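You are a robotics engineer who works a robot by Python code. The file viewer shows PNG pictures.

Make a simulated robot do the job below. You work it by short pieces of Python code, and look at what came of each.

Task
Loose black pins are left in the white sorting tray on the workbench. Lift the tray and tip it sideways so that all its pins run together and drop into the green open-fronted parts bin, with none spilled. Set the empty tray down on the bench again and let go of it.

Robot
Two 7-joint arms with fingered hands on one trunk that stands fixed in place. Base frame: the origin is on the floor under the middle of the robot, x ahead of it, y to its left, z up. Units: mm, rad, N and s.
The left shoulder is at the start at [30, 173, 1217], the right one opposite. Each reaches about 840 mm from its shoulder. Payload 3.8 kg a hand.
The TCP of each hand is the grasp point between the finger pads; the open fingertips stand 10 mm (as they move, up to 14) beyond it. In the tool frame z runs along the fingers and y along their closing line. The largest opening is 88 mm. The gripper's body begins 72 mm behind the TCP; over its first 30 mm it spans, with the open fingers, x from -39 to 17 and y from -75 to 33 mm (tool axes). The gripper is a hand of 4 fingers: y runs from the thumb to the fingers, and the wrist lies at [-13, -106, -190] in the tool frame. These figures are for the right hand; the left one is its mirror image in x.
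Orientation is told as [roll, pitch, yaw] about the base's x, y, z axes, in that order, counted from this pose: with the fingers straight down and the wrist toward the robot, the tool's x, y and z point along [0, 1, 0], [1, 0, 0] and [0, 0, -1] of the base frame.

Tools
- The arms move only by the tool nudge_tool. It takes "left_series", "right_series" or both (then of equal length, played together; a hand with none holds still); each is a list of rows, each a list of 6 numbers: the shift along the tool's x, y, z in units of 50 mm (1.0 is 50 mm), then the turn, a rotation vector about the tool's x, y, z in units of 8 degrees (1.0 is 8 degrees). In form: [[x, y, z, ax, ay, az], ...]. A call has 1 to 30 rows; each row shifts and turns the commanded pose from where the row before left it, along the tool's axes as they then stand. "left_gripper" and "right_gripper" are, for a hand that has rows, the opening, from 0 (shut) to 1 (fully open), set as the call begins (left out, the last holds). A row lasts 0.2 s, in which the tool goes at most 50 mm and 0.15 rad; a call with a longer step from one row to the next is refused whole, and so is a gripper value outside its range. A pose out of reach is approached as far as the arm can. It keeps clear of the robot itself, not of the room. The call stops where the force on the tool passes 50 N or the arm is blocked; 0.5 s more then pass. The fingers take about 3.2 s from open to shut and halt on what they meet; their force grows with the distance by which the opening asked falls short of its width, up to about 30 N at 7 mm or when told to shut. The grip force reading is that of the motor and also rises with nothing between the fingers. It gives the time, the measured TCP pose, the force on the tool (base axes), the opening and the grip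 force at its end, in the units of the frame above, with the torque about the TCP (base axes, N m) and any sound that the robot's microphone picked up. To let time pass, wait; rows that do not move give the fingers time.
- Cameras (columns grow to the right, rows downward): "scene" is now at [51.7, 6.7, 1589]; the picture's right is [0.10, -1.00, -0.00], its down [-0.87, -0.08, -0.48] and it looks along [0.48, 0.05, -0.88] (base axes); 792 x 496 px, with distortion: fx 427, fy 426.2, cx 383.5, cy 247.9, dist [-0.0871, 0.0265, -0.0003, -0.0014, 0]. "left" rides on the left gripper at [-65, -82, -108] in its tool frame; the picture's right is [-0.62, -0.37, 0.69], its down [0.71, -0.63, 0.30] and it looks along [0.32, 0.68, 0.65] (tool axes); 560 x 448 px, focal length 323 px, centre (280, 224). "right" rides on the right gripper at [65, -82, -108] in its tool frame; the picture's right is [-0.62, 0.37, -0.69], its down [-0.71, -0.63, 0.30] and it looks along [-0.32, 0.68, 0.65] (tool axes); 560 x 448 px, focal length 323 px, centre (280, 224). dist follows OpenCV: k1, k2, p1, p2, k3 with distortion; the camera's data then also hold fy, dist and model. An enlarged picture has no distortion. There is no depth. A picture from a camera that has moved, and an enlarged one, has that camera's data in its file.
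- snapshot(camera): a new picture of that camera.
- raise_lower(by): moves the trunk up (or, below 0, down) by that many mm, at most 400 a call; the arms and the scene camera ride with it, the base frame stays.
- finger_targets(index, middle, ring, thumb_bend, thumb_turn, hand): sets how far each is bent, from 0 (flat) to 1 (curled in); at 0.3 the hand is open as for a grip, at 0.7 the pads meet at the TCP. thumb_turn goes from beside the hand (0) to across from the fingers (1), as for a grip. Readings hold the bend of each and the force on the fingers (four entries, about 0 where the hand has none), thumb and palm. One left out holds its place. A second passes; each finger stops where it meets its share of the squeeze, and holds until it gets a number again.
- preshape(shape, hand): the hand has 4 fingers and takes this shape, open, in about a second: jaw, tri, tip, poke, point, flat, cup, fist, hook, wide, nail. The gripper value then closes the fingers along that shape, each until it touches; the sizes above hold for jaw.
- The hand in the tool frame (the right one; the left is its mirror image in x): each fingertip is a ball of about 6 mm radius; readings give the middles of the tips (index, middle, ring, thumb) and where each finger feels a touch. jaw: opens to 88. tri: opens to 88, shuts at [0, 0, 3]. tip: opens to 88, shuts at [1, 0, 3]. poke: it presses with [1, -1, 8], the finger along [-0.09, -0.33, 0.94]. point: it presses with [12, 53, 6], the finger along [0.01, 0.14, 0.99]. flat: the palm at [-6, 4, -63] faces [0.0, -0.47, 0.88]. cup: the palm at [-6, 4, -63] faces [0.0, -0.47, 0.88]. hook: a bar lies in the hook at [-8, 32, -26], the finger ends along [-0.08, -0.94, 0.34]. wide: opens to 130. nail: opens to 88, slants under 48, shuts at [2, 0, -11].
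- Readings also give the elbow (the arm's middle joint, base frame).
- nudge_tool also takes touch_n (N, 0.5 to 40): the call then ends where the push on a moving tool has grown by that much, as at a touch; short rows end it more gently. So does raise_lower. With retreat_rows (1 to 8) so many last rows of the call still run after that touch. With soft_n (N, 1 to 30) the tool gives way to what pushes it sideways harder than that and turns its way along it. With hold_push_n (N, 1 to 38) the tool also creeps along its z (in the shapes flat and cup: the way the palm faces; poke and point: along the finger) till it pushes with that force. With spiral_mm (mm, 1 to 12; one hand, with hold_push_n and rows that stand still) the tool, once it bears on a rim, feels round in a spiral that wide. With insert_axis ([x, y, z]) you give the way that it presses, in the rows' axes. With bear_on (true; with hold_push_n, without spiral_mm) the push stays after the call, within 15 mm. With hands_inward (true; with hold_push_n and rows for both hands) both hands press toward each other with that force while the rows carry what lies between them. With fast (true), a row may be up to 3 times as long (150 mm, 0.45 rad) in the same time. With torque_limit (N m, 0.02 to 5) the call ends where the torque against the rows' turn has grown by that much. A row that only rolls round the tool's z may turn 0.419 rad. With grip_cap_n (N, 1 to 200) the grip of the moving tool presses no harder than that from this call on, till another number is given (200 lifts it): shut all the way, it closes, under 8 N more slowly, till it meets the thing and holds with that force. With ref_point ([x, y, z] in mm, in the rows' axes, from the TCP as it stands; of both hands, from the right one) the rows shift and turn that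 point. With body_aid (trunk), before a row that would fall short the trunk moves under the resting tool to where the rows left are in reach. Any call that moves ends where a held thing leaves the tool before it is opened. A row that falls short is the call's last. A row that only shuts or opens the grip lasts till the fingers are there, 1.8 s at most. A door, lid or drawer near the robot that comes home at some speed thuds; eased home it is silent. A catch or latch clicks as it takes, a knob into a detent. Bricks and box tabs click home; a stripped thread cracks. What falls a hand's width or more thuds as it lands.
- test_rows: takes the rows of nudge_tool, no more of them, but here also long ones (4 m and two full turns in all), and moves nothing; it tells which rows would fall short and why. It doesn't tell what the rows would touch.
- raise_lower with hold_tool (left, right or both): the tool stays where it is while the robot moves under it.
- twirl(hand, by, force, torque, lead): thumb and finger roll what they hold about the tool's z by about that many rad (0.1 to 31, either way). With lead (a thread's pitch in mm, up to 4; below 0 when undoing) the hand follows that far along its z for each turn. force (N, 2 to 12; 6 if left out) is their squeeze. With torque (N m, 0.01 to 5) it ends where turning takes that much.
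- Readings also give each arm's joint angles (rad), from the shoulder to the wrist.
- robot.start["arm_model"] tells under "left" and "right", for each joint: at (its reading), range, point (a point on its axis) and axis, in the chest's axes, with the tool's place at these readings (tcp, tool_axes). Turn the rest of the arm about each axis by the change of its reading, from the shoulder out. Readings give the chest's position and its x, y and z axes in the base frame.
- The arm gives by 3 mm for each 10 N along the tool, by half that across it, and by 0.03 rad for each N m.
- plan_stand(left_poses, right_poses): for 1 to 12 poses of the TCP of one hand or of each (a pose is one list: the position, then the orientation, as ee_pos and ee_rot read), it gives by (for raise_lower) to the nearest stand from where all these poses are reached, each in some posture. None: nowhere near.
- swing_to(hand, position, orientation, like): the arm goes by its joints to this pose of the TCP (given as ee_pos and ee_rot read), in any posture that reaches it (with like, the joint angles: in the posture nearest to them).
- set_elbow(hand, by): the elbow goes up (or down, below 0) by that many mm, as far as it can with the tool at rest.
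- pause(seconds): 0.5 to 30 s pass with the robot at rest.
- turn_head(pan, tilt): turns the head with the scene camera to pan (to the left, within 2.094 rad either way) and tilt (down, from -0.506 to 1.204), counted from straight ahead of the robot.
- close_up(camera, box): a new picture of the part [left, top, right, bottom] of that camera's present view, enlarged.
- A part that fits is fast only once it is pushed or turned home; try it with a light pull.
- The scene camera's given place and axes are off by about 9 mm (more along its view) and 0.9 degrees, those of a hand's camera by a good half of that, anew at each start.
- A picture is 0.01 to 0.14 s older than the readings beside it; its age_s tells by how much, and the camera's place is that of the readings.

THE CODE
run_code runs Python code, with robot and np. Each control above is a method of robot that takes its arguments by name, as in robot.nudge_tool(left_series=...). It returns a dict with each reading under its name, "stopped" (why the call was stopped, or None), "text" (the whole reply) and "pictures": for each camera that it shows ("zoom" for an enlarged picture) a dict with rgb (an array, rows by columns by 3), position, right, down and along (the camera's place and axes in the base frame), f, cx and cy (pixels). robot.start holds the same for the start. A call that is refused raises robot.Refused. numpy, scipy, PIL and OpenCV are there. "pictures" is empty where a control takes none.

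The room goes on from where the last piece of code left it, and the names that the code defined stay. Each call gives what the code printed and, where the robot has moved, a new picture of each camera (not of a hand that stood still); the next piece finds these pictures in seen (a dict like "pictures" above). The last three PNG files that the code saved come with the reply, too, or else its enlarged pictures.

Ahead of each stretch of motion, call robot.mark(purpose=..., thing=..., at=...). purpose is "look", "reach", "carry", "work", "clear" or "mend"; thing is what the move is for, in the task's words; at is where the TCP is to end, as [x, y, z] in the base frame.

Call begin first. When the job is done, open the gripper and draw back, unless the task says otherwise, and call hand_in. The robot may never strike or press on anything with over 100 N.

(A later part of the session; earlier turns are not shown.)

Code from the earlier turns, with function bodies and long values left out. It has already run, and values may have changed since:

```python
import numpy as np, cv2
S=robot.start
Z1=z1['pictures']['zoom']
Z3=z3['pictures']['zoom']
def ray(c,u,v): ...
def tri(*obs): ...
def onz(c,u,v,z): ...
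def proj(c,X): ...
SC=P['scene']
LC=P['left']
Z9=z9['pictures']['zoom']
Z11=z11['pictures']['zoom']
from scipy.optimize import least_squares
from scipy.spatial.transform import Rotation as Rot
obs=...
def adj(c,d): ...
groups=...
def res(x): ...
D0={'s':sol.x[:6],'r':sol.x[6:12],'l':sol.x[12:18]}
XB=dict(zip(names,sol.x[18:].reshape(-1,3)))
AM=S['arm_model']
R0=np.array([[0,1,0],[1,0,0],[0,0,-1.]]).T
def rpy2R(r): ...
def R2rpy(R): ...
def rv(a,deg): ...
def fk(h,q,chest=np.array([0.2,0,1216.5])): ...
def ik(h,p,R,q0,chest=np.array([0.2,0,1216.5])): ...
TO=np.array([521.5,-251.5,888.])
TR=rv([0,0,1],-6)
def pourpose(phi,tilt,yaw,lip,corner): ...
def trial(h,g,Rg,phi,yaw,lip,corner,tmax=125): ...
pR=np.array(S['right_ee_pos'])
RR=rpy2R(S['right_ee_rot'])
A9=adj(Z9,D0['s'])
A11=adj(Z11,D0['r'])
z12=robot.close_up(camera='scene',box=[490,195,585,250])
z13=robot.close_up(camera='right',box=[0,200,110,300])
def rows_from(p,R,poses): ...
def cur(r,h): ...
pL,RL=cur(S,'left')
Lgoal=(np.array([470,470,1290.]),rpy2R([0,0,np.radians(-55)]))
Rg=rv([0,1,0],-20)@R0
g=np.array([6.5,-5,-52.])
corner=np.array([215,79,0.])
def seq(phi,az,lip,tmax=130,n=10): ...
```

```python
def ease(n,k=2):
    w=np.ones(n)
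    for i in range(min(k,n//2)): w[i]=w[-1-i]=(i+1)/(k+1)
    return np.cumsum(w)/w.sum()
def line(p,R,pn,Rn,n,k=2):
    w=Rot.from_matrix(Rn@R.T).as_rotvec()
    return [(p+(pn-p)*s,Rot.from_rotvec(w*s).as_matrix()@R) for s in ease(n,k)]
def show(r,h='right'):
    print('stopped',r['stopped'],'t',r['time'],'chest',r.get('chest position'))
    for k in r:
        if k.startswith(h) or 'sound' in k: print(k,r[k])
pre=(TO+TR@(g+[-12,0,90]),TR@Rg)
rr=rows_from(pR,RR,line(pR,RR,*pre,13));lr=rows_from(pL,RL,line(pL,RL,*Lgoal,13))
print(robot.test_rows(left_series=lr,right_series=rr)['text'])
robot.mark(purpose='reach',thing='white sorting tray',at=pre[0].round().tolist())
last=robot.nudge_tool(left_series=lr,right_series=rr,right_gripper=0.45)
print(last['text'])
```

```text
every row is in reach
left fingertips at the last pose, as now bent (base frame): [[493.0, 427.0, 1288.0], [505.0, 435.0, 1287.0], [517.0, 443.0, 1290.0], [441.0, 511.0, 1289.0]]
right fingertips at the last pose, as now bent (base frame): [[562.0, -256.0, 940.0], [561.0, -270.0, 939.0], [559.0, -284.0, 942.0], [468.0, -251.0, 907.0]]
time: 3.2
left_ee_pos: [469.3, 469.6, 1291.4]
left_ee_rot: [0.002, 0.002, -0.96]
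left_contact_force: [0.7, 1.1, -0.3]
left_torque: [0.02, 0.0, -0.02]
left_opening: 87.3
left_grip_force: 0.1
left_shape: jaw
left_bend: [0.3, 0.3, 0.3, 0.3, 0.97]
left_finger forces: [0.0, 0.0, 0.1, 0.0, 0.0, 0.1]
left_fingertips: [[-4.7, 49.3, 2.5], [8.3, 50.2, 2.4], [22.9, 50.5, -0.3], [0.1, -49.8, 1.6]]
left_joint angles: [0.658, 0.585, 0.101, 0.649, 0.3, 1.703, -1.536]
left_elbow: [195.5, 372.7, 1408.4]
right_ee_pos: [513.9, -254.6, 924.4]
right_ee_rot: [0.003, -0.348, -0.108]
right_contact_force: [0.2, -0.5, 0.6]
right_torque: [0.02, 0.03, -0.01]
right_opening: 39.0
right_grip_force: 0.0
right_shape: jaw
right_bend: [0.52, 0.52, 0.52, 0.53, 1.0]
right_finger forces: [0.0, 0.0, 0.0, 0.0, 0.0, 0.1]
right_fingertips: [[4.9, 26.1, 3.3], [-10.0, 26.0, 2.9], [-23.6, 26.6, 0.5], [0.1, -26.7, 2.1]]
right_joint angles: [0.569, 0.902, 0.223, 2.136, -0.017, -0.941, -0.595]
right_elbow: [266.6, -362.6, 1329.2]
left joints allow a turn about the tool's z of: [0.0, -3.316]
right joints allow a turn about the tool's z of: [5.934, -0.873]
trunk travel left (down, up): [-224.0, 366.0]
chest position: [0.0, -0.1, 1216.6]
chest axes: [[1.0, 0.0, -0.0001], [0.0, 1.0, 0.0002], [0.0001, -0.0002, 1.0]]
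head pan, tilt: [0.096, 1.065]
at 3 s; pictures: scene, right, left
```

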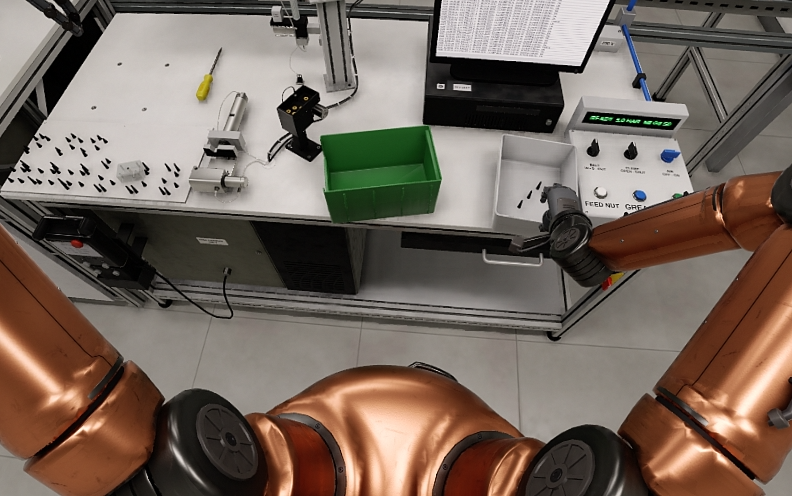

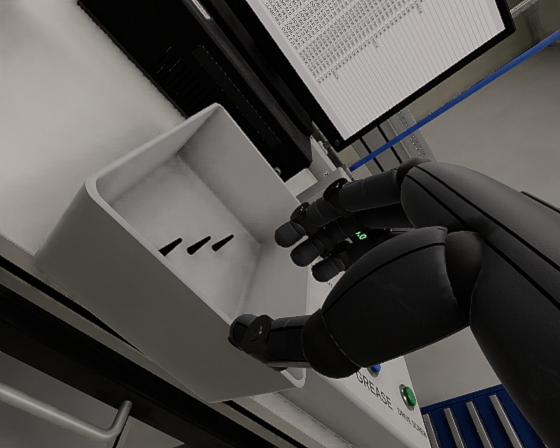

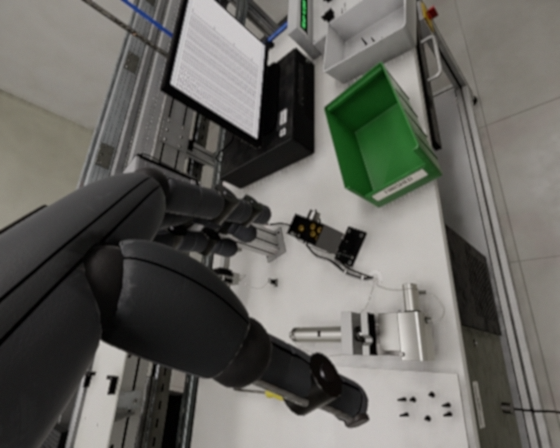

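```python
R1=seen['right'];L1=seen['left'];last1=last
Y1=robot.close_up(camera='right',box=[20,90,380,410])['pictures']['zoom']
Y2=robot.close_up(camera='left',box=[310,0,430,96])['pictures']['zoom']
Y3=robot.close_up(camera='left',box=[290,55,480,215])['pictures']['zoom']
print({a:b for a,b in Y1.items() if a!='rgb'})
for n in('tFL','tFR','tNR','p1','p2','p3'):print(n,proj(Y1,XB[n]),proj(Y2,XB[n]))
print(proj(Y1,[530.3,-169.8,888]),proj(Y2,[530.3,-169.8,888]))
for n in('bFL','bFR','bNR','bNL'):print(n,proj(Y3,XB[n]))
```

```text
{'position': array([ 408.7, -179.2,  997.4]), 'right': array([ 0.04, -0.63,  0.78]), 'down': array([-0.56, -0.66, -0.5 ]), 'along': array([ 0.83, -0.41, -0.38]), 'f': 452.3, 'cx': 392.0, 'cy': 187.6, 'age_s': 0.048}
tFL [308.59  16.35] [ 76.58 318.25]
tFR [439.81 175.08] [ 94.76 102.51]
tNR [430.17 412.68] [ 458.08 -146.68]
p1 [225.74 226.59] [370.71 196.95]
p2 [268.72 221.32] [320.65 197.27]
p3 [303.1  217.17] [273.69 197.49]
[111.93 123.54] [459.6 103.7]
bFL [177.11 371.17]
bFR [116.28 144.02]
bNR [275.77  18.32]
bNL [379.74 251.72]
at 3 s; pictures: 023_zoom.png, 024_zoom.png, 025_zoom.png
```

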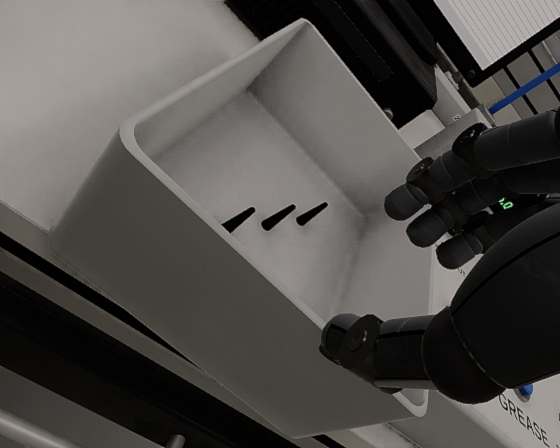

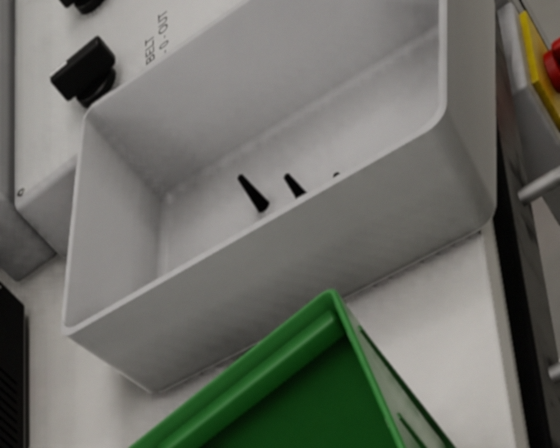

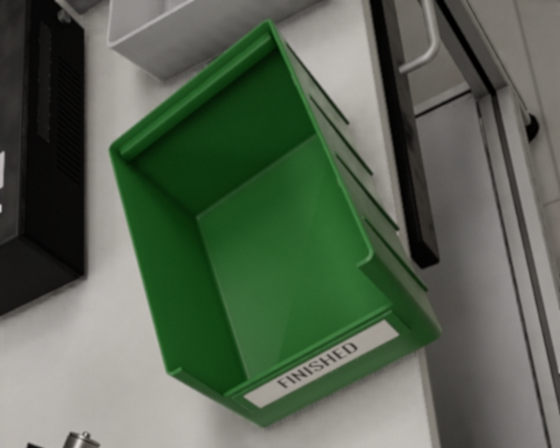

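```python
def adj2(c,d):
    B=np.array([c['right'],c['down'],c['along']]).T
    return adj(c,np.r_[B@d[:3],B@d[3:]])
obs['tFL']+=[('r',Y1,304,19),('l',Y2,66,332)]
obs['tFR']+=[('l',Y2,88,110)]
obs['tNR']+=[('r',Y1,422,415)]
obs['tNL']=[('s',Z1,234,354),('r',Y1,123,128),('l',Y2,441,121)]
obs['p2']+=[('r',Y1,267,225)];obs['p3']+=[('r',Y1,301,221),('l',Y2,263,207)]
obs['q1']=[('s',Z1,326,307),('r',Z3,117,218),('r',Y1,253,210),('l',Y2,336,174)]
obs['q2']=[('s',Z1,360,273),('r',Z3,177,220),('r',Y1,294,207),('l',Y2,287,176)]
obs['q3']=[('s',Z1,394,241),('r',Z3,230,222),('r',Y1,326,204),('l',Y2,240,176)]
obs['bFL']+=[('l',Y3,170,373)];obs['bFR']+=[('l',Y3,111,149)];obs['bNR']+=[('l',Y3,270,21)];obs['bNL']+=[('l',Y3,373,257)]
obs['bfFR']+=[('l',Y3,197,216)];obs['sc1']+=[('l',Y2,21,192)]
obs['pcb']+=[('r',Y1,389,114)]
groups[0]=['tFL','tFR','tNR','tNL']
names=list(obs)
X0=np.array([tri(*[o[1:] for o in obs[n]])[0] for n in names])
p1_,R1_=cur(last1,'right')
known=[('r',Y1,p1_+R1_@np.array(last1['right_fingertips'][i]),uv) for i,uv in((0,(401,204)),(1,(422,232)),(2,(450,255)),(3,(344,338)))]
def res(x):
    D={'s':x[:6],'r':x[6:12],'l':x[12:18]};X=dict(zip(names,x[18:].reshape(-1,3)));r=[]
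    for n in names:
        for k,c,u,v in obs[n]: r+=list((proj(adj2(c,D[k]),X[n])-[u,v])/(1.5+c['f']*.001))
    for k,c,Xk,uv in known: r+=list((proj(adj2(c,D[k]),Xk)-uv)/4)
    for k,s in(('s',1),('r',.6),('l',.6)):
        r+=list(D[k][:3]/(6*s))+list(D[k][3:]/(0.01*s))
    for gg in groups:
        z=np.array([X[n][2] for n in gg]);r+=list((z-z.mean())/0.5)
    return np.array(r)
sol=least_squares(res,np.r_[np.zeros(18),X0.ravel()],x_scale='jac')
print(sol.cost);D1={'s':sol.x[:6],'r':sol.x[6:12],'l':sol.x[12:18]}
for k in D1:print(k,D1[k][:3].round(1),np.degrees(D1[k][3:]).round(2))
XB=dict(zip(names,sol.x[18:].reshape(-1,3)))
for n in names:print(n,XB[n].round(1))
A1=adj2(Z1,D1['s']);AY=adj2(Y1,D1['r']);zr=XB['tFL'][2]
print('near wall outer',onz(A1,250,361,zr),onz(A1,510,403,zr),'inner',onz(A1,250,356,zr),onz(A1,510,398,zr))
print('hand cam',onz(AY,140,158,zr),onz(AY,310,314,zr))
print('bottom NL',tri((A1,220,412),(AY,52,245),(adj2(Y2,D1['l']),492,222)),'NR',tri((A1,458,452),(AY,295,437)))
```

```text
18.13488139877106
s [ 0.5 -2.8  0.2] [-0.44  0.06  0.62]
r [-3.5  1.3  3.2] [-0.44  0.38 -0.37]
l [ 1.2 -1.4  6. ] [0.17 0.26 0.35]
tFL [ 750.4 -200.1  878.5]
tFR [ 735.  -362.2  878.7]
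tNR [ 517.3 -337.3  878.5]
p1 [ 608.2 -245.6  804.6]
p2 [ 636.  -269.3  804.6]
p3 [ 664.  -292.7  804.6]
sc1 [ 802.2 -374.3  855. ]
sc2 [ 572.7 -373.2  854.9]
pcb [ 827.4 -320.5  853.1]
bFR [719.6 -29.4 921.5]
bNR [577.7 -60.3 921.5]
bFL [670.7 195.8 921.6]
bNL [529.6 165.3 921.5]
bfFR [710.6 -25.5 806.8]
bfFL [664.7 186.2 806.9]
qc [874.2 -55.9 897.5]
inv [ 874.9 -105.5  897.6]
scrBR [ 934.6 -378.   937.3]
scrBL [931.2 -38.4 937.3]
pcBL [837.3 -22.2 807.5]
pcBR [ 837.4 -345.2  807.5]
tNL [ 537.6 -174.4  878.6]
q1 [ 608.4 -246.   830.2]
q2 [ 636.4 -269.4  829.9]
q3 [ 663.8 -292.6  830.3]
near wall outer [ 531.5 -183.5  878.5] [ 515.4 -328.3  878.5] inner [ 535.  -183.7  878.5] [ 518.7 -328.7  878.5]
hand cam [ 532.5 -184.2  878.5] [ 524.  -264.9  878.5]
bottom NL (array([ 544.6, -185.5,  800.6]), [1.5, 1.1, 0.6]) NR (array([ 521.6, -324.4,  810.4]), [0.0, 0.0])
at 3 s; pictures: none, as the robot has not moved
```

```python
TO=np.array([525.2,-256,879.]);TR=rv([0,0,1],-6.4)
g=np.array([7,-3,-50.])
G=(TO+TR@g,TR@Rg)
p,R=cur(last,'right')
robot.mark(purpose='reach',thing='white sorting tray',at=G[0].round().tolist())
last=robot.nudge_tool(right_series=rows_from(p,R,line(p,R,*G,6,1)),touch_n=3)
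show(last);print(G[0])
```

```text
stopped None t 7.7 chest [0.3, 0.2, 1216.6]
right_ee_pos [531.1, -262.1, 829.4]
right_ee_rot [-0.006, -0.348, -0.105]
right_contact_force [0.2, 0.1, -0.1]
right_torque [0.02, -0.02, 0.03]
right_opening 39.0
right_grip_force 0.0
right_shape jaw
right_bend [0.52, 0.52, 0.52, 0.53, 1.0]
right_finger forces [0.0, 0.0, 0.0, 0.0, 0.0, 0.0]
right_fingertips [[4.9, 26.1, 3.3], [-10.0, 26.0, 2.9], [-23.6, 26.6, 0.5], [0.1, -26.7, 2.1]]
right_joint angles [0.592, 1.189, 0.166, 1.873, -0.131, -0.96, -0.567]
right_elbow [291.2, -362.6, 1241.8]
right joints allow a turn about the tool's z of [5.76, -5.76]
[ 531.82 -259.76  829.  ]
at 8 s; pictures: scene, right
```

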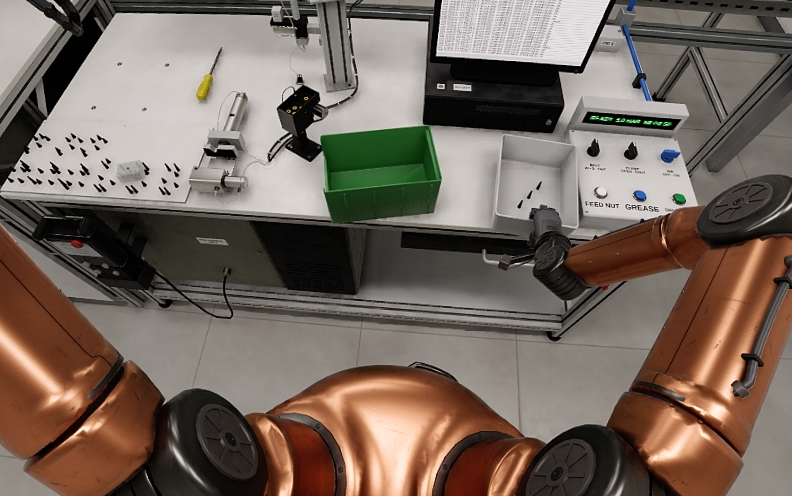

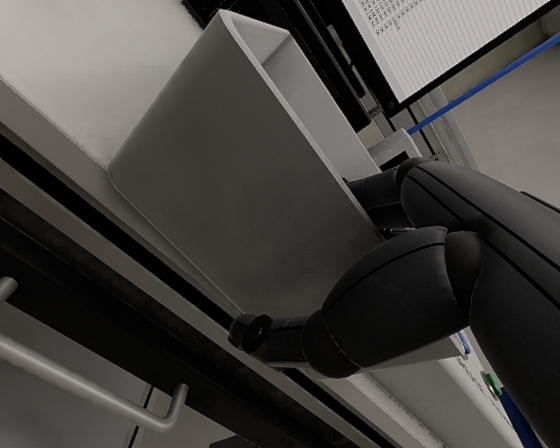

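```python
R2=seen['right'];last2=last
A2=adj2(R2,D1['r']);p,R=cur(last,'right')
for n in('tFL','tNL','tNR'):print(n,proj(A2,XB[n]))
def plane(c,a,b):
    o,d1=ray(c,*a);_,d2=ray(c,*b);n=np.cross(d1,d2);n/=np.linalg.norm(n);return n,n@o
n1,c1=plane(AY,(140,158),(310,314));n2,c2=plane(A2,(240,48),(378,237))
X=np.linalg.solve(np.array([n1,n2,R[:,0]]),[c1,c2,R[:,0]@p]);print('outer rim',X,R.T@(X-p))
print('bottom NL',tri((A1,220,412),(AY,52,245),(A2,108,173)))
Y4=robot.close_up(camera='right',box=[200,100,480,380])['pictures']['zoom']
Y5=robot.close_up(camera='left',box=[320,0,450,100])['pictures']['zoom']
```

```text
tFL [290.82  34.53]
tNL [226.79  17.81]
tNR [466.42 356.74]
outer rim [ 525.18 -261.19  877.73] [ -0.    10.86 -47.47]
bottom NL (array([ 542.4, -184.1,  803.8]), [0.9, 2.3, 1.5])
at 8 s; pictures: 028_zoom.png, 029_zoom.png
```

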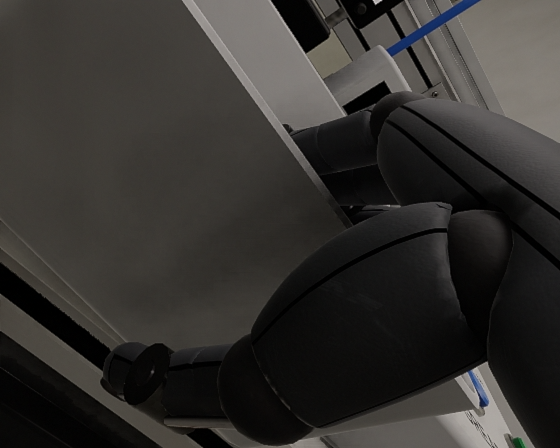

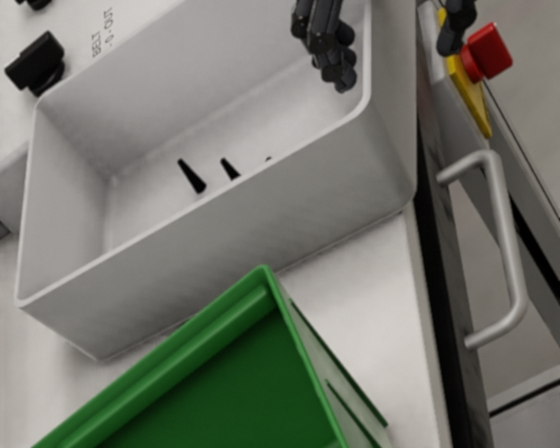

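```python
p,R=cur(last,'right')
pn=p+[2.5,0,-5]
robot.mark(purpose='reach',thing='white sorting tray',at=pn.round().tolist())
last=robot.nudge_tool(right_series=rows_from(p,R,line(p,R,pn,R,2,0))+[[0]*6]*8,right_gripper=0.0)
print(last['text'])
Y4=robot.close_up(camera='right',box=[200,100,480,380])['pictures']['zoom']
Y5=robot.close_up(camera='left',box=[320,0,450,100])['pictures']['zoom']
Y6=robot.close_up(camera='scene',box=[470,115,610,255])['pictures']['zoom']
```

```text
time: 10.8
left_ee_pos: [469.7, 469.8, 1291.2]
left_ee_rot: [0.003, 0.004, -0.96]
left_contact_force: [-0.3, 0.0, -0.3]
left_mean force: [0.0, 0.04, 0.13]
left_torque: [-0.03, -0.02, 0.0]
left_opening: 87.3
left_grip_force: 0.1
left_shape: jaw
left_bend: [0.3, 0.3, 0.3, 0.3, 0.97]
left_finger forces: [0.1, 0.0, 0.1, 0.1, 0.0, 0.1]
left_fingertips: [[-4.7, 49.3, 2.5], [8.3, 50.2, 2.4], [22.9, 50.5, -0.3], [0.1, -49.8, 1.6]]
left_joint angles: [0.658, 0.585, 0.101, 0.651, 0.3, 1.703, -1.534]
left_elbow: [195.5, 372.7, 1408.4]
right_ee_pos: [534.8, -262.6, 826.5]
right_ee_rot: [-0.008, -0.348, -0.101]
right_contact_force: [-0.4, 0.5, 0.5]
right_mean force: [-0.12, 0.11, 0.0]
right_torque: [-0.01, 0.05, 0.14]
right_opening: 0.0
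right_grip_force: 29.6
right_shape: jaw
right_bend: [0.71, 0.71, 0.71, 0.67, 1.0]
right_finger forces: [13.6, 9.3, 5.6, 0.0, 28.7, 0.0]
right_fingertips: [[4.9, 2.1, 1.9], [-8.9, 1.8, 3.3], [-23.7, 2.9, 0.5], [-0.2, -7.7, 2.4]]
right_touch: [[4.7, -1.4, 2.4], [-8.9, -0.5, 1.8], [-24.1, -0.7, -0.1], [0.2, -4.9, 1.6]]
right_joint angles: [0.59, 1.203, 0.164, 1.85, -0.138, -0.949, -0.565]
right_elbow: [292.5, -362.1, 1239.7]
right joints allow a turn about the tool's z of: [5.76, -5.76]
trunk travel left (down, up): [-224.0, 366.0]
chest position: [0.3, 0.2, 1216.6]
chest axes: [[1.0, 0.0, -0.0004], [0.0, 1.0, -0.0001], [0.0004, 0.0001, 1.0]]
head pan, tilt: [0.096, 1.065]
at 11 s; pictures: scene, right, 031_zoom.png, 032_zoom.png, 033_zoom.png
```

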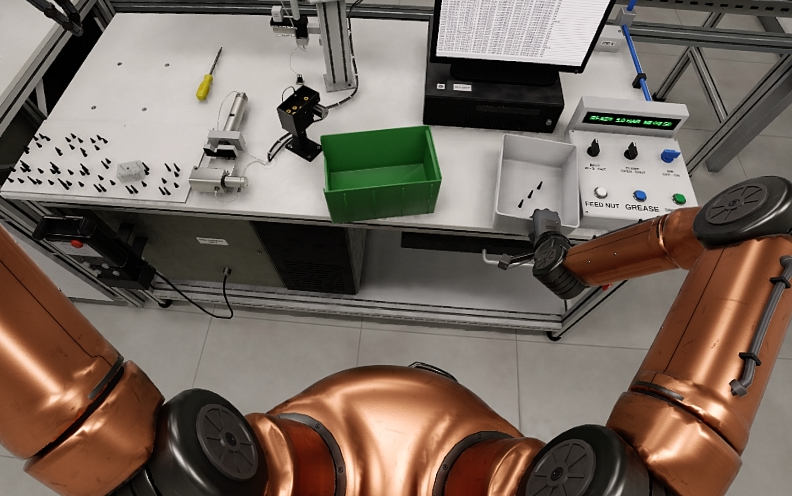

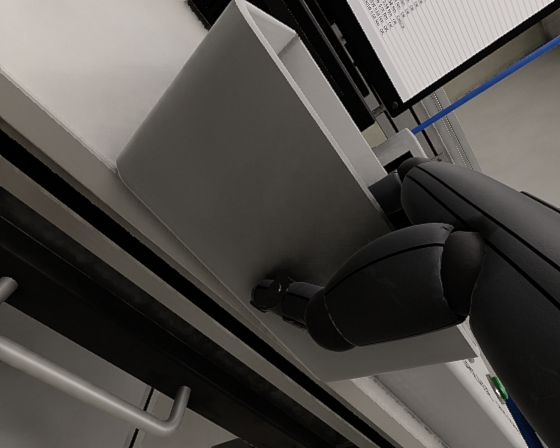

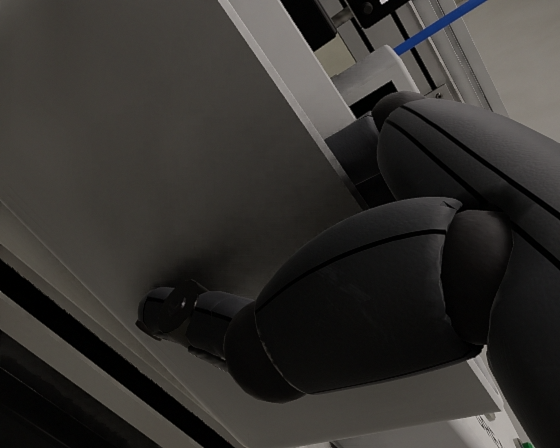

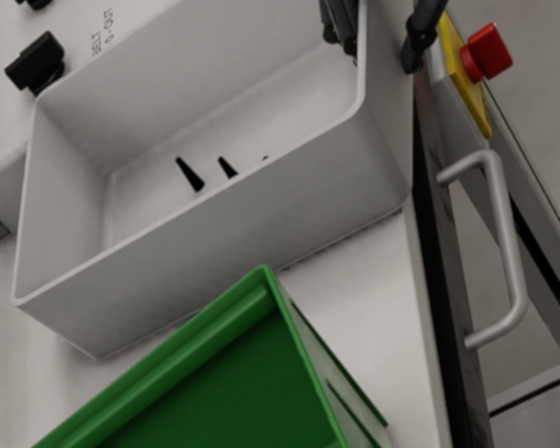

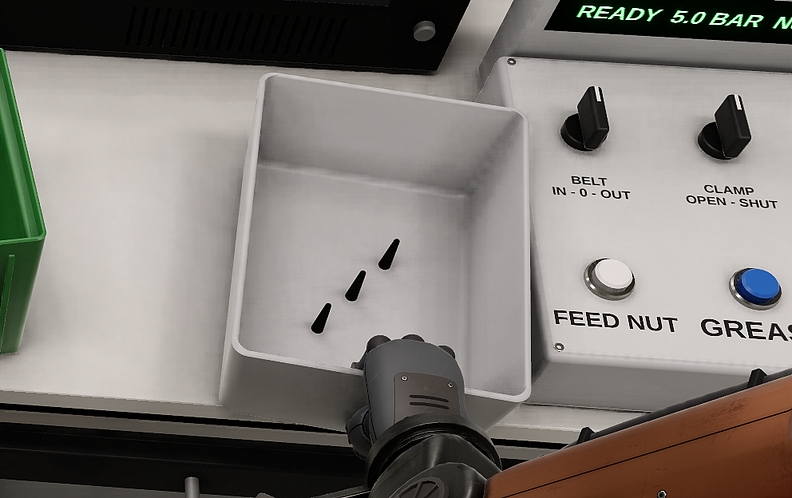

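```python
R3=seen['right'];last3=last;Y6g=Y6
pG,RG=cur(last,'right')
pn=pG+[0,10,60];Rn=rv([0,0,1],3)@RG
robot.mark(purpose='carry',thing='white sorting tray',at=pn.round().tolist())
last=robot.nudge_tool(right_series=rows_from(pG,RG,line(pG,RG,pn,Rn,7,2)))
show(last)
Y5=robot.close_up(camera='left',box=[310,0,440,100])['pictures']['zoom']
Y6=robot.close_up(camera='scene',box=[470,100,610,250])['pictures']['zoom']
```

```text
stopped None t 12.6 chest [0.3, -0.8, 1217.3]
right_ee_pos [535.4, -252.1, 884.5]
right_ee_rot [0.0, -0.345, -0.066]
right_contact_force [0.6, 0.2, -2.7]
right_torque [0.05, 0.24, 0.03]
right_opening 0.0
right_grip_force 29.8
right_shape jaw
right_bend [0.71, 0.71, 0.72, 0.67, 1.0]
right_finger forces [18.1, 8.1, 3.7, 0.1, 29.9, 0.0]
right_fingertips [[5.0, 2.4, 3.0], [-9.5, 0.5, 2.9], [-23.1, 0.5, 0.7], [1.1, -7.8, 1.7]]
right_touch [[4.6, 0.0, 1.6], [-9.5, -1.6, 1.4], [-22.7, -3.4, -1.6], [0.8, -5.3, 2.6]]
right_joint angles [0.569, 1.031, 0.204, 1.988, -0.089, -0.899, -0.593]
right_elbow [280.8, -364.5, 1290.7]
right joints allow a turn about the tool's z of [5.236, -0.873]
at 13 s; pictures: scene, right, 036_zoom.png, 037_zoom.png
```

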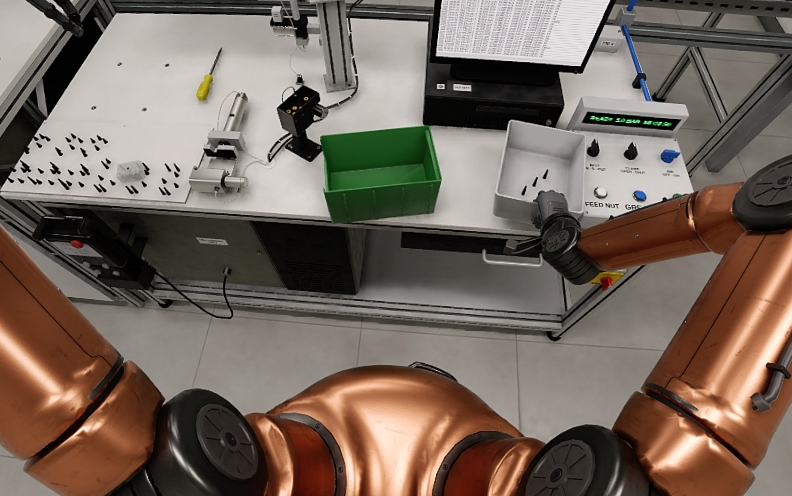

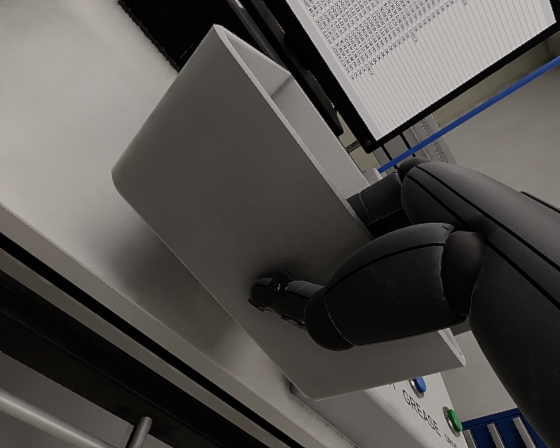

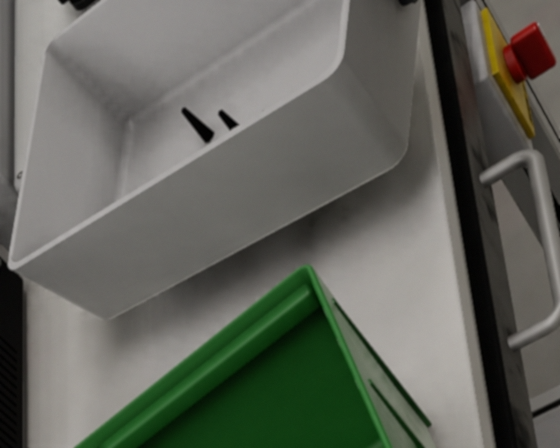

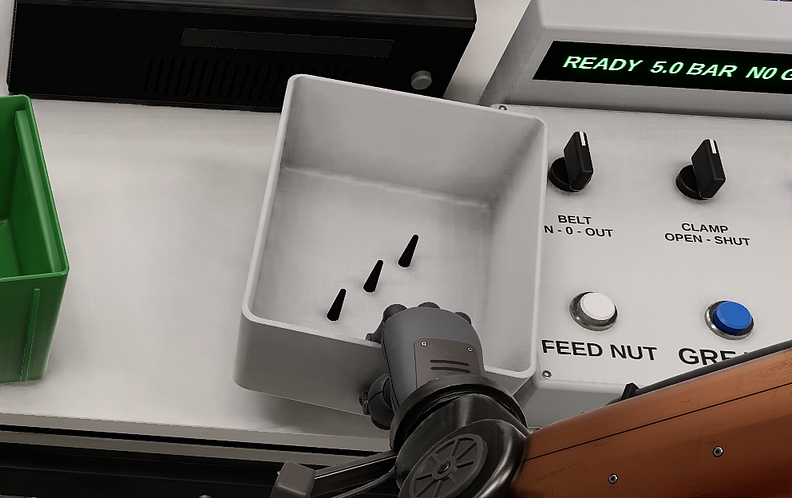

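```python
TM={n:TR.T@(XB[n]-TO) for n in('tFL','tFR','tNR','tNL','p1','p2','p3','q1','q2','q3')}
print(TM)
def fit_tray(ob,o0,R0_):
    def f(x):
        Rr=Rot.from_rotvec(x[3:]).as_matrix()@R0_;r=[]
        for n,k,c,u,v in ob:r+=list((proj(adj2(c,D1[k]),o0+x[:3]+Rr@TM[n])-[u,v])/(1.5+c['f']*.001))
        return np.r_[r,x[:3]/30,x[3:]/.5]
    s=least_squares(f,np.zeros(6),x_scale='jac')
    return o0+s.x[:3],Rot.from_rotvec(s.x[3:]).as_matrix()@R0_,s.cost
R4=seen['right'];last4=last
o,Rt,c=fit_tray([('tFL','s',Y6,293,76),('tFR','s',Y6,545,121),('tNR','s',Y6,532,377),('tNL','s',Y6,246,315),('p1','s',Y6,333,316),('p2','s',Y6,370,287),('p3','s',Y6,404,262),
 ('tFL','l',Y5,11,266),('tFR','l',Y5,49,46),('tNL','l',Y5,340,65),('p3','l',Y5,209,137),('q3','l',Y5,184,109),
 ('tNL','r',R4,217,26),('tNR','r',R4,464,364)],TO+[0,10,58],TR)
print(o,np.degrees(Rot.from_matrix(Rt).as_euler('xyz')),c)
p,R=cur(last,'right')
g=Rt.T@(p-o);Rg=Rt.T@R;print(g,np.degrees(R2rpy(Rg)))
print('feeder',tri((adj2(SC,D1['s']),279,108),(adj2(LC,D1['l']),271,318)),tri((adj2(SC,D1['s']),303,85),(adj2(LC,D1['l']),271,272)))
print('column base',onz(adj2(SC,D1['s']),340,91,805))
```

```text
{'tFL': array([217.57,  80.65,  -0.53]), 'tFR': array([220.37, -82.16,  -0.28]), 'tNR': array([  1.16, -81.68,  -0.48]), 'tNL': array([ 3.24, 82.46, -0.36]), 'p1': array([ 81.29,  19.54, -74.42]), 'p2': array([111.64,  -0.88, -74.42]), 'p3': array([142.06, -20.95, -74.44]), 'q1': array([ 81.56,  19.25, -48.77]), 'q2': array([111.98,  -0.91, -49.08]), 'q3': array([141.79, -20.88, -48.75])}
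[ 531.34 -243.78  931.92] [ -1.36   3.76 -11.19] 9.115193038008384
[  8.69  -6.26 -47.12] [  0.94 -23.66   7.02]
feeder (array([732.8, 294.8, 937.1]), [1.2, 1.2]) (array([816.9, 258.3, 928. ]), [0.4, 0.4])
column base [942.7 202.4 805. ]
at 13 s; pictures: none, as the robot has not moved
```

```python
BC=np.mean([XB[n] for n in('bFL','bFR','bNL','bNR')],0);bu=(XB['bFL']+XB['bNL']-XB['bFR']-XB['bNR']);bu[2]=0;bu/=np.linalg.norm(bu);bv=np.array([bu[1],-bu[0],0]);print(BC,bu)
def quad(a,b,c,d,n=25):
    s=np.linspace(0,1,n)[:,None,None];t=np.linspace(0,1,n)[None,:,None]
    return ((a*(1-s)+b*s)*(1-t)+(d*(1-s)+c*s)*t).reshape(-1,3)
top=np.array([[-2,85,0],[223,85,0],[223,-85,0],[-2,-85,0.]]);bot=np.array([[7,76,-78],[214,76,-78],[214,-76,-78],[7,-76,-78.]])
TP=np.vstack([quad(top[i],top[(i+1)%4],bot[(i+1)%4],bot[i]) for i in range(4)]+[quad(*bot)])
bt=[BC+a*118*bu+b*75*bv for a,b in((1,1),(1,-1),(-1,-1),(-1,1))];dz=np.array([0,0,-120.])
BP=np.vstack([quad(bt[i],bt[(i+1)%4],bt[(i+1)%4]+dz,bt[i]+dz,40) for i in range(4)]+[quad(bt[2],bt[3],bt[3]+15*bu,bt[2]+15*bu)])
from scipy.spatial import cKDTree
BT=cKDTree(BP)
boxes={'pc':([835,-347,800],[1100,-20,900]),'mon':([925,-390,900],[1000,-25,1300]),'ctl':([560,-620,800],[880,-366,860]),'disp':([810,-620,800],[890,-366,925]),'feed':([715,235,800],[830,320,945]),'col':([900,140,800],[1000,260,1500]),'bench':([545,-600,700],[1300,900,801])}
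def clear(o,Rt):
    W=o+TP@Rt.T;d={'bin':BT.query(W)[0].min()}
    for k,(lo,hi) in boxes.items(): d[k]=np.linalg.norm(np.maximum(0,np.maximum(np.array(lo)-W,W-np.array(hi))),axis=1).min()
    k=sorted(d,key=d.get)[:2];return [(a,int(d[a])) for a in k]
def sm(x):x=np.clip(x,0,1);return x*x*(3-2*x)
corner=np.array([218,81,0.]);cen=np.array([110,0,-40.])
phi,az=42,108;yaw=az-90+phi
o0,Rt0=o,Rt
o1,Rt1=pourpose(phi,70,yaw,BC-18*bu+[0,0,42],corner)
c0=o0+Rt0@cen;c1=o1+Rt1@cen;print(c0,c1)
w=Rot.from_matrix(Rt1@Rt0.T).as_rotvec()
def carry(c0,c1,Rt0,Rt1,ss):
    w=Rot.from_matrix(Rt1@Rt0.T).as_rotvec();out=[]
    b1=np.array([c0[0],c0[1]+10,1010]);b2=c1+[10,-150,20]
    for s in ss:
        c=(1-s)**3*c0+3*s*(1-s)**2*b1+3*s*s*(1-s)*b2+s**3*c1
        Rr=Rot.from_rotvec(w*(0.5*sm((s-.1)/.9)+0.5*max(0,(s-.1)/.9)**1.4)).as_matrix()@Rt0
        out.append((c-Rr@cen,Rr))
    return out
st1=carry(c0,c1,Rt0,Rt1,ease(24,2))
st2=[pourpose(phi,t,yaw,BC-(18-10*sm((t-70)/35))*bu+[0,0,42-57*sm((t-70)/38)],corner) for t in np.linspace(70,130,7)[1:]]
for oo,Rr in st1+st2:print(oo+Rr@g,oo+Rr@corner,round(np.degrees(np.arccos(Rr[2,2]))),-Rr[2],clear(oo,Rr))
hand=lambda st:[(oo+Rr@g,Rr@Rg) for oo,Rr in st]
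rr=rows_from(p,R,hand(st1+st2));a=np.array(rr)
print(np.linalg.norm(a[:,:3],axis=1),np.linalg.norm(a[:,3:],axis=1))
print(robot.test_rows(right_series=rr)['text'])
```

```text
[624.42  67.83 921.51] [-0.21  0.98  0.  ]
[ 636.27 -265.51  884.81] [ 629.04  -36.65 1074.31]
[ 535.4  -251.6   890.16] [ 760.33 -206.04  921.39] 4 [ 0.07  0.02 -1.  ] [('ctl', 4), ('bench', 42)]
[ 535.42 -250.37  901.31] [ 760.35 -204.8   932.54] 4 [ 0.07  0.02 -1.  ] [('ctl', 6), ('bench', 54)]
[ 535.46 -247.9   917.58] [ 760.39 -202.33  948.81] 4 [ 0.07  0.02 -1.  ] [('ctl', 17), ('bench', 70)]
[ 535.4  -245.57  933.42] [ 760.   -197.72  963.59] 4 [ 0.07  0.03 -1.  ] [('ctl', 33), ('pc', 80)]
[ 535.2  -243.94  948.95] [ 758.82 -190.12  976.23] 5 [ 0.07  0.06 -1.  ] [('ctl', 51), ('disp', 83)]
[ 534.99 -242.57  964.13] [ 756.9  -180.31  986.99] 7 [ 0.07  0.1  -0.99] [('ctl', 69), ('disp', 85)]
[ 534.87 -241.26  979.  ] [ 754.18 -168.71  995.9 ] 9 [ 0.08  0.14 -0.99] [('ctl', 87), ('disp', 87)]
[ 534.95 -239.81  993.59] [ 750.55 -155.7  1002.96] 13 [ 0.09  0.2  -0.98] [('disp', 92), ('pc', 100)]
[ 535.34 -238.04 1007.92] [ 745.94 -141.66 1008.19] 16 [ 0.11  0.25 -0.96] [('disp', 101), ('pc', 106)]
[ 536.1  -235.75 1022.01] [ 740.32 -126.96 1011.63] 20 [ 0.13  0.32 -0.94] [('bin', 108), ('disp', 113)]
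[ 537.32 -232.73 1035.83] [ 733.67 -111.96 1013.37] 24 [ 0.16  0.38 -0.91] [('bin', 108), ('pc', 120)]
[ 539.02 -228.79 1049.33] [ 726.07  -96.96 1013.55] 28 [ 0.19  0.44 -0.88] [('bin', 100), ('pc', 127)]
[ 541.2  -223.72 1062.44] [ 717.6   -82.23 1012.32] 33 [ 0.22  0.5  -0.84] [('bin', 90), ('pc', 133)]
[ 543.84 -217.33 1075.03] [ 708.44  -67.96 1009.9 ] 37 [ 0.26  0.55 -0.79] [('bin', 79), ('pc', 138)]
[ 546.88 -209.48 1086.98] [ 698.76  -54.24 1006.5 ] 42 [ 0.3   0.6  -0.74] [('bin', 70), ('pc', 143)]
[ 550.21 -200.04 1098.13] [ 688.79  -41.1  1002.33] 46 [ 0.35  0.63 -0.69] [('bin', 61), ('pc', 148)]
[ 553.73 -188.94 1108.3 ] [678.76 -28.46 997.6 ] 51 [ 0.39  0.66 -0.63] [('bin', 53), ('mon', 151)]
[ 557.3  -176.14 1117.33] [668.9  -16.15 992.46] 55 [ 0.44  0.69 -0.58] [('bin', 45), ('bench', 151)]
[ 560.78 -161.67 1125.05] [659.41  -3.95 987.06] 58 [ 0.48  0.7  -0.52] [('bin', 39), ('bench', 150)]
[ 564.03 -145.56 1131.29] [650.47   8.45 981.45] 62 [ 0.53  0.71 -0.47] [('bin', 32), ('bench', 149)]
[ 566.93 -127.93 1135.94] [642.23  21.38 975.68] 65 [ 0.57  0.71 -0.42] [('bin', 27), ('bench', 147)]
[ 569.33 -108.88 1138.85] [634.78  35.19 969.72] 68 [ 0.6   0.7  -0.38] [('bin', 24), ('bench', 145)]
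[ 570.61  -95.46 1139.79] [630.3   45.06 965.62] 69 [ 0.62  0.7  -0.35] [('bin', 23), ('bench', 143)]
[ 571.14  -88.55 1139.94] [628.21  50.24 963.51] 70 [ 0.63  0.7  -0.34] [('bin', 23), ('bench', 141)]
[ 560.72  -55.82 1147.36] [627.79  52.17 953.75] 80 [ 0.66  0.73 -0.17] [('bin', 26), ('bench', 145)]
[ 549.08  -18.67 1137.67] [626.93  56.16 932.77] 90 [ 0.67  0.74 -0.  ] [('bin', 22), ('bench', 125)]
[ 537.16   19.16 1123.  ] [626.22  59.47 913.03] 100 [0.66 0.73 0.17] [('bin', 22), ('bench', 105)]
[ 525.72   54.53 1115.17] [626.1   60.01 906.51] 110 [0.63 0.7  0.34] [('bin', 30), ('bench', 99)]
[ 514.65   88.62 1107.52] [626.1   60.01 906.51] 120 [0.58 0.64 0.5 ] [('bin', 29), ('bench', 100)]
[ 504.15  120.92 1093.76] [626.1   60.01 906.51] 130 [0.51 0.57 0.64] [('bin', 25), ('feed', 85)]
[0.11 0.22 0.33 0.32 0.31 0.3  0.3  0.29 0.29 0.29 0.28 0.28 0.28 0.29 0.29 0.3  0.31 0.32 0.34 0.35 0.37 0.39 0.27 0.14 0.7  0.8  0.85 0.76 0.73 0.73] [0.   0.   0.   0.09 0.25 0.36 0.45 0.53 0.6  0.66 0.7  0.74 0.76 0.77 0.78 0.77 0.76 0.73 0.7  0.65 0.6  0.53 0.32 0.14 1.25 1.25 1.25 1.25 1.25 1.25]
every row is in reach
right fingertips at the last pose, as now bent (base frame): [[501.0, 117.0, 1089.0], [508.0, 125.0, 1097.0], [514.0, 136.0, 1104.0], [496.0, 119.0, 1099.0]]
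at 13 s; pictures: scene
```

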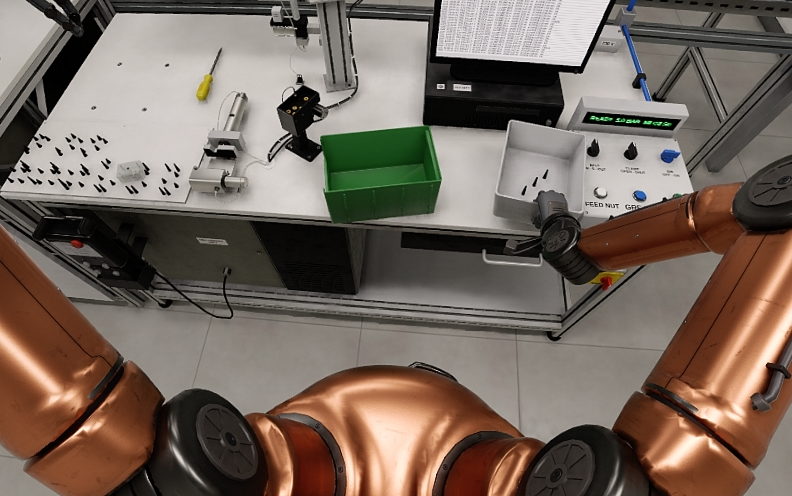

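```python
o1,Rt1=pourpose(phi+5,68,yaw+5,BC-18*bu+15*bv+[0,0,62],corner)
c1=o1+Rt1@cen
st1=carry(c0,c1,Rt0,Rt1,ease(24,2))
st2=[pourpose(phi+5,t,yaw+5,BC+15*bv-(18-10*sm((t-70)/35))*bu+[0,0,55-60*sm((t-70)/38)],corner) for t in np.linspace(70,130,7)[1:]]
rr=rows_from(p,R,hand(st1+st2));a=np.array(rr)
print(np.linalg.norm(a[:24,:3],axis=1).max(),np.linalg.norm(a[:24,3:],axis=1).max(),[clear(*s)[0] for s in st1[::3]])
t=robot.test_rows(right_series=rr)['text'];print(t)
if t.startswith('every'):
    robot.mark(purpose='carry',thing='white sorting tray',at=hand(st1)[-1][0].round().tolist())
    last=robot.nudge_tool(right_series=rr[:24]);show(last);print(hand(st1)[-1][0],R2rpy(hand(st1)[-1][1]))
    Y5=robot.close_up(camera='left',box=[230,0,480,210])['pictures']['zoom']
    Y6=robot.close_up(camera='scene',box=[300,20,560,240])['pictures']['zoom']
```

```text
0.3979945345007738 0.7934324137356329 [('ctl', 4), ('ctl', 34), ('disp', 84), ('pc', 109), ('bin', 94), ('bin', 70), ('bin', 52), ('bin', 41)]
every row is in reach
right fingertips at the last pose, as now bent (base frame): [[530.0, 130.0, 1105.0], [538.0, 139.0, 1113.0], [545.0, 150.0, 1119.0], [526.0, 133.0, 1116.0]]
stopped None t 17.7 chest [0.2, -0.0, 1216.4]
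right_ee_pos [601.9, -85.9, 1162.2]
right_ee_rot [-0.688, 0.573, 1.2]
right_contact_force [0.6, -0.2, -3.2]
right_torque [-0.1, 0.08, -0.02]
right_opening 0.0
right_grip_force 29.9
right_shape jaw
right_bend [0.71, 0.71, 0.71, 0.66, 1.0]
right_finger forces [13.8, 11.3, 6.1, 0.1, 29.6, 0.0]
right_fingertips [[5.7, 1.0, 2.4], [-10.2, 2.1, 3.9], [-22.1, 0.9, 0.6], [-0.1, -7.7, 0.7]]
right_touch [[4.7, -0.7, 0.8], [-9.3, -1.2, 1.6], [-21.9, -1.1, -0.8], [0.4, -5.1, 2.0]]
right_joint angles [-0.822, 0.822, -0.78, 1.51, 0.082, 0.511, -1.41]
right_elbow [220.7, -83.1, 1461.6]
right joints allow a turn about the tool's z of [1.571, -1.396]
[ 605.91  -88.29 1162.97] [-0.69  0.57  1.19]
at 18 s; pictures: scene, right, 043_zoom.png, 044_zoom.png
```

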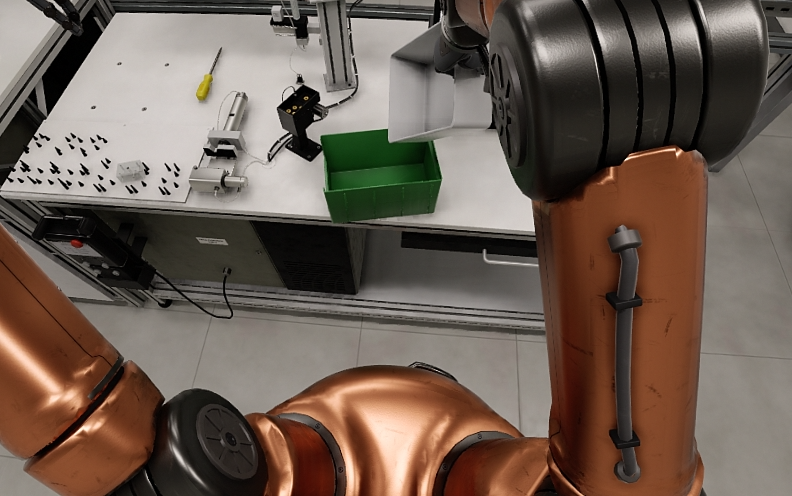

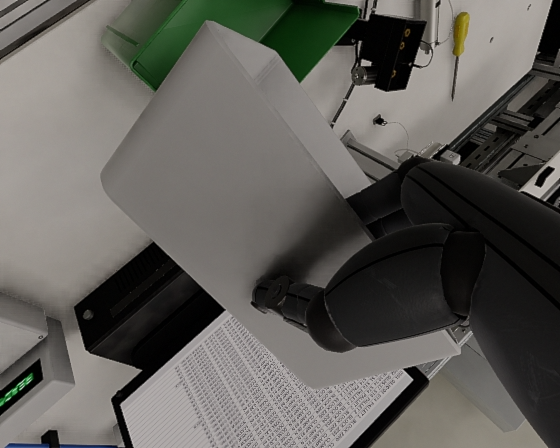

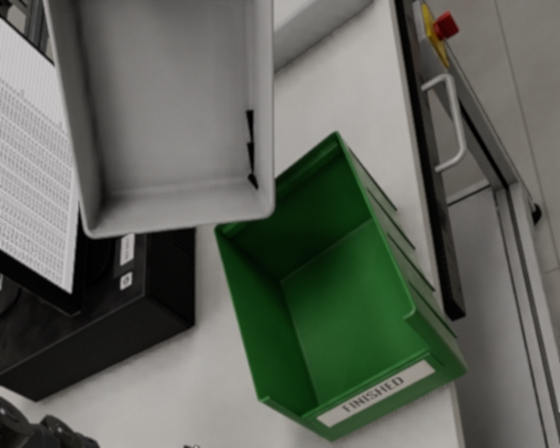

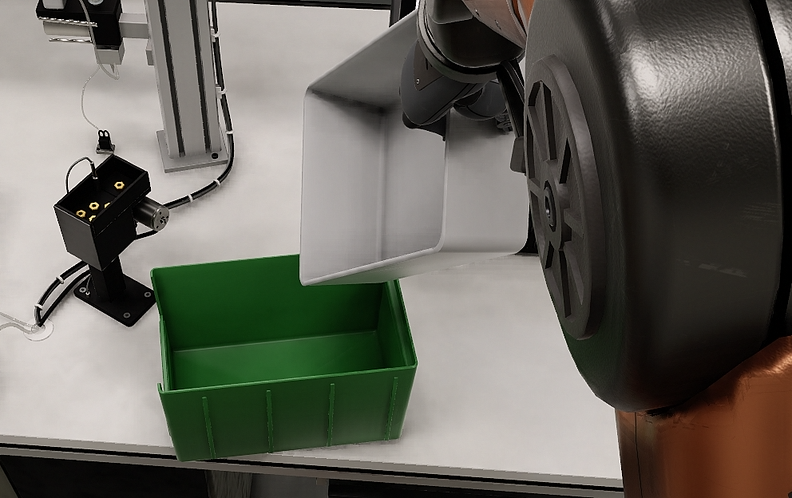

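```python
R5=seen['right'];last5=last
p,R=cur(last,'right');Rt=R@Rg.T;o=p-Rt@g
o,Rt,c=fit_tray([('tFL','s',Y6,302,282),('tFR','s',Y6,307,90),('tNL','s',Y6,441,249),
 ('tFL','l',Y5,271,214),('tFR','l',Y5,88,236),
 ('tNL','r',R5,209,22),('tFL','r',R5,275,52),('tNR','r',R5,459,352)],o,Rt)
print(o,np.degrees(Rot.from_matrix(Rt).as_euler('xyz')),c)
g_l,Rg_l=g,Rg
g=Rt.T@(p-o);Rg=Rt.T@R;print(g,np.degrees(R2rpy(Rg)))
lip=o+Rt@corner;print('lip',lip,(lip-BC)@bu,(lip-BC)@bv,'grav',-Rt[2],'tilt',np.degrees(np.arccos(Rt[2,2])),'phi',np.degrees(np.arctan2(-Rt[2,0],-Rt[2,1])),'az',np.degrees(np.arctan2(Rt[1,2],Rt[0,2])),clear(o,Rt))
for n in('bFL','bFR','bNR','bNL'):print(n,proj(adj2(R5,D1['r']),XB[n]),proj(adj2(Y5,D1['l']),XB[n]),proj(adj2(Y6,D1['s']),XB[n]))
Y7=robot.close_up(camera='left',box=[300,30,390,110])['pictures']['zoom']
```

```text
[ 580.32  -49.12 1183.11] [-57.21  47.84  43.94] 6.715326482564048
[  8.8   -4.43 -46.46] [  1.16 -23.93   1.36]
lip [618.91  48.98 975.81] -17.275546005984015 -9.349737205439808 grav [ 0.74  0.56 -0.36] tilt 68.6851818002253 phi 52.717153480314636 az 108.4163109574854 [('bin', 33), ('pc', 151)]
bFL [354.94  14.17] [260.98 401.3 ] [151.11 269.99]
bFR [227.93 159.44] [215.01 228.71] [388.47 246.68]
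bNR [126.4  66.4] [335.99 132.82] [417.35 365.54]
bNL [ 305.42 -140.99] [414.38 311.66] [160.23 392.07]
at 18 s; pictures: 046_zoom.png
```

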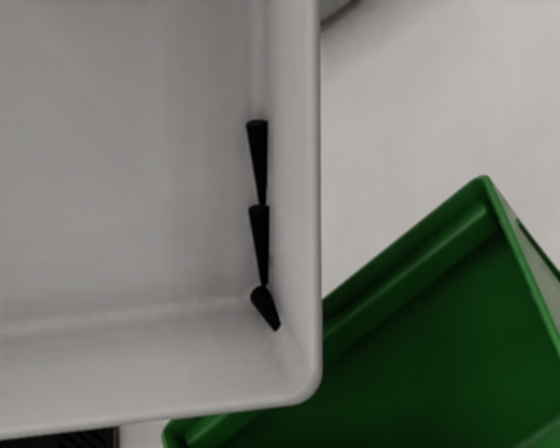

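```python
def pp(t):
    s=sm((t-68.7)/36);s2=sm((t-68.7)/20)
    ph=52.7-2.7*s2
    return pourpose(ph,t,108.4-90+ph,BC+(-17.3+8*s2)*bu+(-9.3+13*s2)*bv+[0,0,54.3-68*s],corner)
ts=68.7+(124-68.7)*ease(24,2)
st2=[pp(t) for t in ts]
print([(round(t),clear(*s)[0]) for t,s in zip(ts,st2)])
rr=rows_from(p,R,hand(st2))+[[0]*6]*2;a=np.array(rr)
print(np.linalg.norm(a[:,:3],axis=1).max(),np.linalg.norm(a[:,3:],axis=1).max())
t=robot.test_rows(right_series=rr)['text'];print(t)
if t.startswith('every') and min(clear(*s)[0][1] for s in st2)>=15:
    robot.mark(purpose='work',thing='black pins into the green parts bin',at=hand(st2)[-1][0].round().tolist())
    last=robot.nudge_tool(right_series=rr);print(last['text'])
    Y5=robot.close_up(camera='left',box=[230,0,480,210])['pictures']['zoom']
```

```text
[(70, ('bin', 34)), (71, ('bin', 35)), (74, ('bin', 36)), (76, ('bin', 36)), (79, ('bin', 34)), (81, ('bin', 32)), (84, ('bin', 30)), (86, ('bin', 27)), (89, ('bin', 24)), (91, ('bin', 22)), (94, ('bin', 21)), (96, ('bin', 20)), (99, ('bin', 20)), (101, ('bin', 21)), (104, ('bin', 22)), (106, ('bin', 25)), (109, ('bin', 28)), (111, ('bin', 29)), (114, ('bin', 29)), (116, ('bin', 28)), (119, ('bin', 28)), (121, ('bin', 27)), (123, ('bin', 27)), (124, ('bin', 26))]
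0.22000380362324676 0.3203343613514825
every row is in reach
right fingertips at the last pose, as now bent (base frame): [[539.0, 111.0, 1110.0], [549.0, 119.0, 1118.0], [555.0, 128.0, 1124.0], [536.0, 114.0, 1120.0]]
time: 23.5
left_ee_pos: [470.3, 469.6, 1289.3]
left_ee_rot: [0.001, 0.004, -0.96]
left_contact_force: [-0.2, -0.4, -0.8]
left_mean force: [0.17, 0.18, -0.38]
left_torque: [0.0, -0.01, 0.0]
left_opening: 87.3
left_grip_force: 0.1
left_shape: jaw
left_bend: [0.3, 0.3, 0.3, 0.3, 0.97]
left_finger forces: [0.0, 0.1, 0.0, 0.0, 0.0, 0.0]
left_fingertips: [[-4.7, 49.3, 2.5], [8.3, 50.2, 2.4], [22.9, 50.5, -0.3], [0.1, -49.8, 1.6]]
left_joint angles: [0.658, 0.583, 0.101, 0.654, 0.3, 1.7, -1.536]
left_elbow: [194.8, 373.9, 1409.7]
right_ee_pos: [540.5, 115.3, 1115.0]
right_ee_rot: [-1.992, 0.955, 0.216]
right_contact_force: [0.9, -0.8, -1.7]
right_mean force: [-0.29, 0.34, -2.42]
right_torque: [-0.08, 0.15, -0.01]
right_opening: 0.0
right_grip_force: 30.6
right_shape: jaw
right_bend: [0.72, 0.72, 0.72, 0.66, 1.0]
right_finger forces: [12.3, 12.7, 3.6, 0.0, 26.5, 0.0]
right_fingertips: [[4.8, 1.0, 1.8], [-9.3, 1.7, 1.8], [-21.5, 1.1, -1.0], [0.0, -10.2, 1.7]]
right_touch: [[4.7, -1.4, 1.6], [-10.4, -1.9, 3.4], [-21.6, -2.9, -0.7], [0.0, -6.1, 1.3]]
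right_joint angles: [-1.286, 1.663, -0.983, 1.082, -0.496, 1.0, -0.648]
right_elbow: [148.6, 125.8, 1274.0]
right joints allow a turn about the tool's z of: [0.0, -0.524]
trunk travel left (down, up): [-224.0, 366.0]
chest position: [0.3, -0.4, 1217.7]
chest axes: [[1.0, 0.0, -0.0004], [0.0, 1.0, -0.0003], [0.0004, 0.0003, 1.0]]
head pan, tilt: [0.096, 1.065]
heard: thud
at 24 s; pictures: scene, right, 049_zoom.png
```

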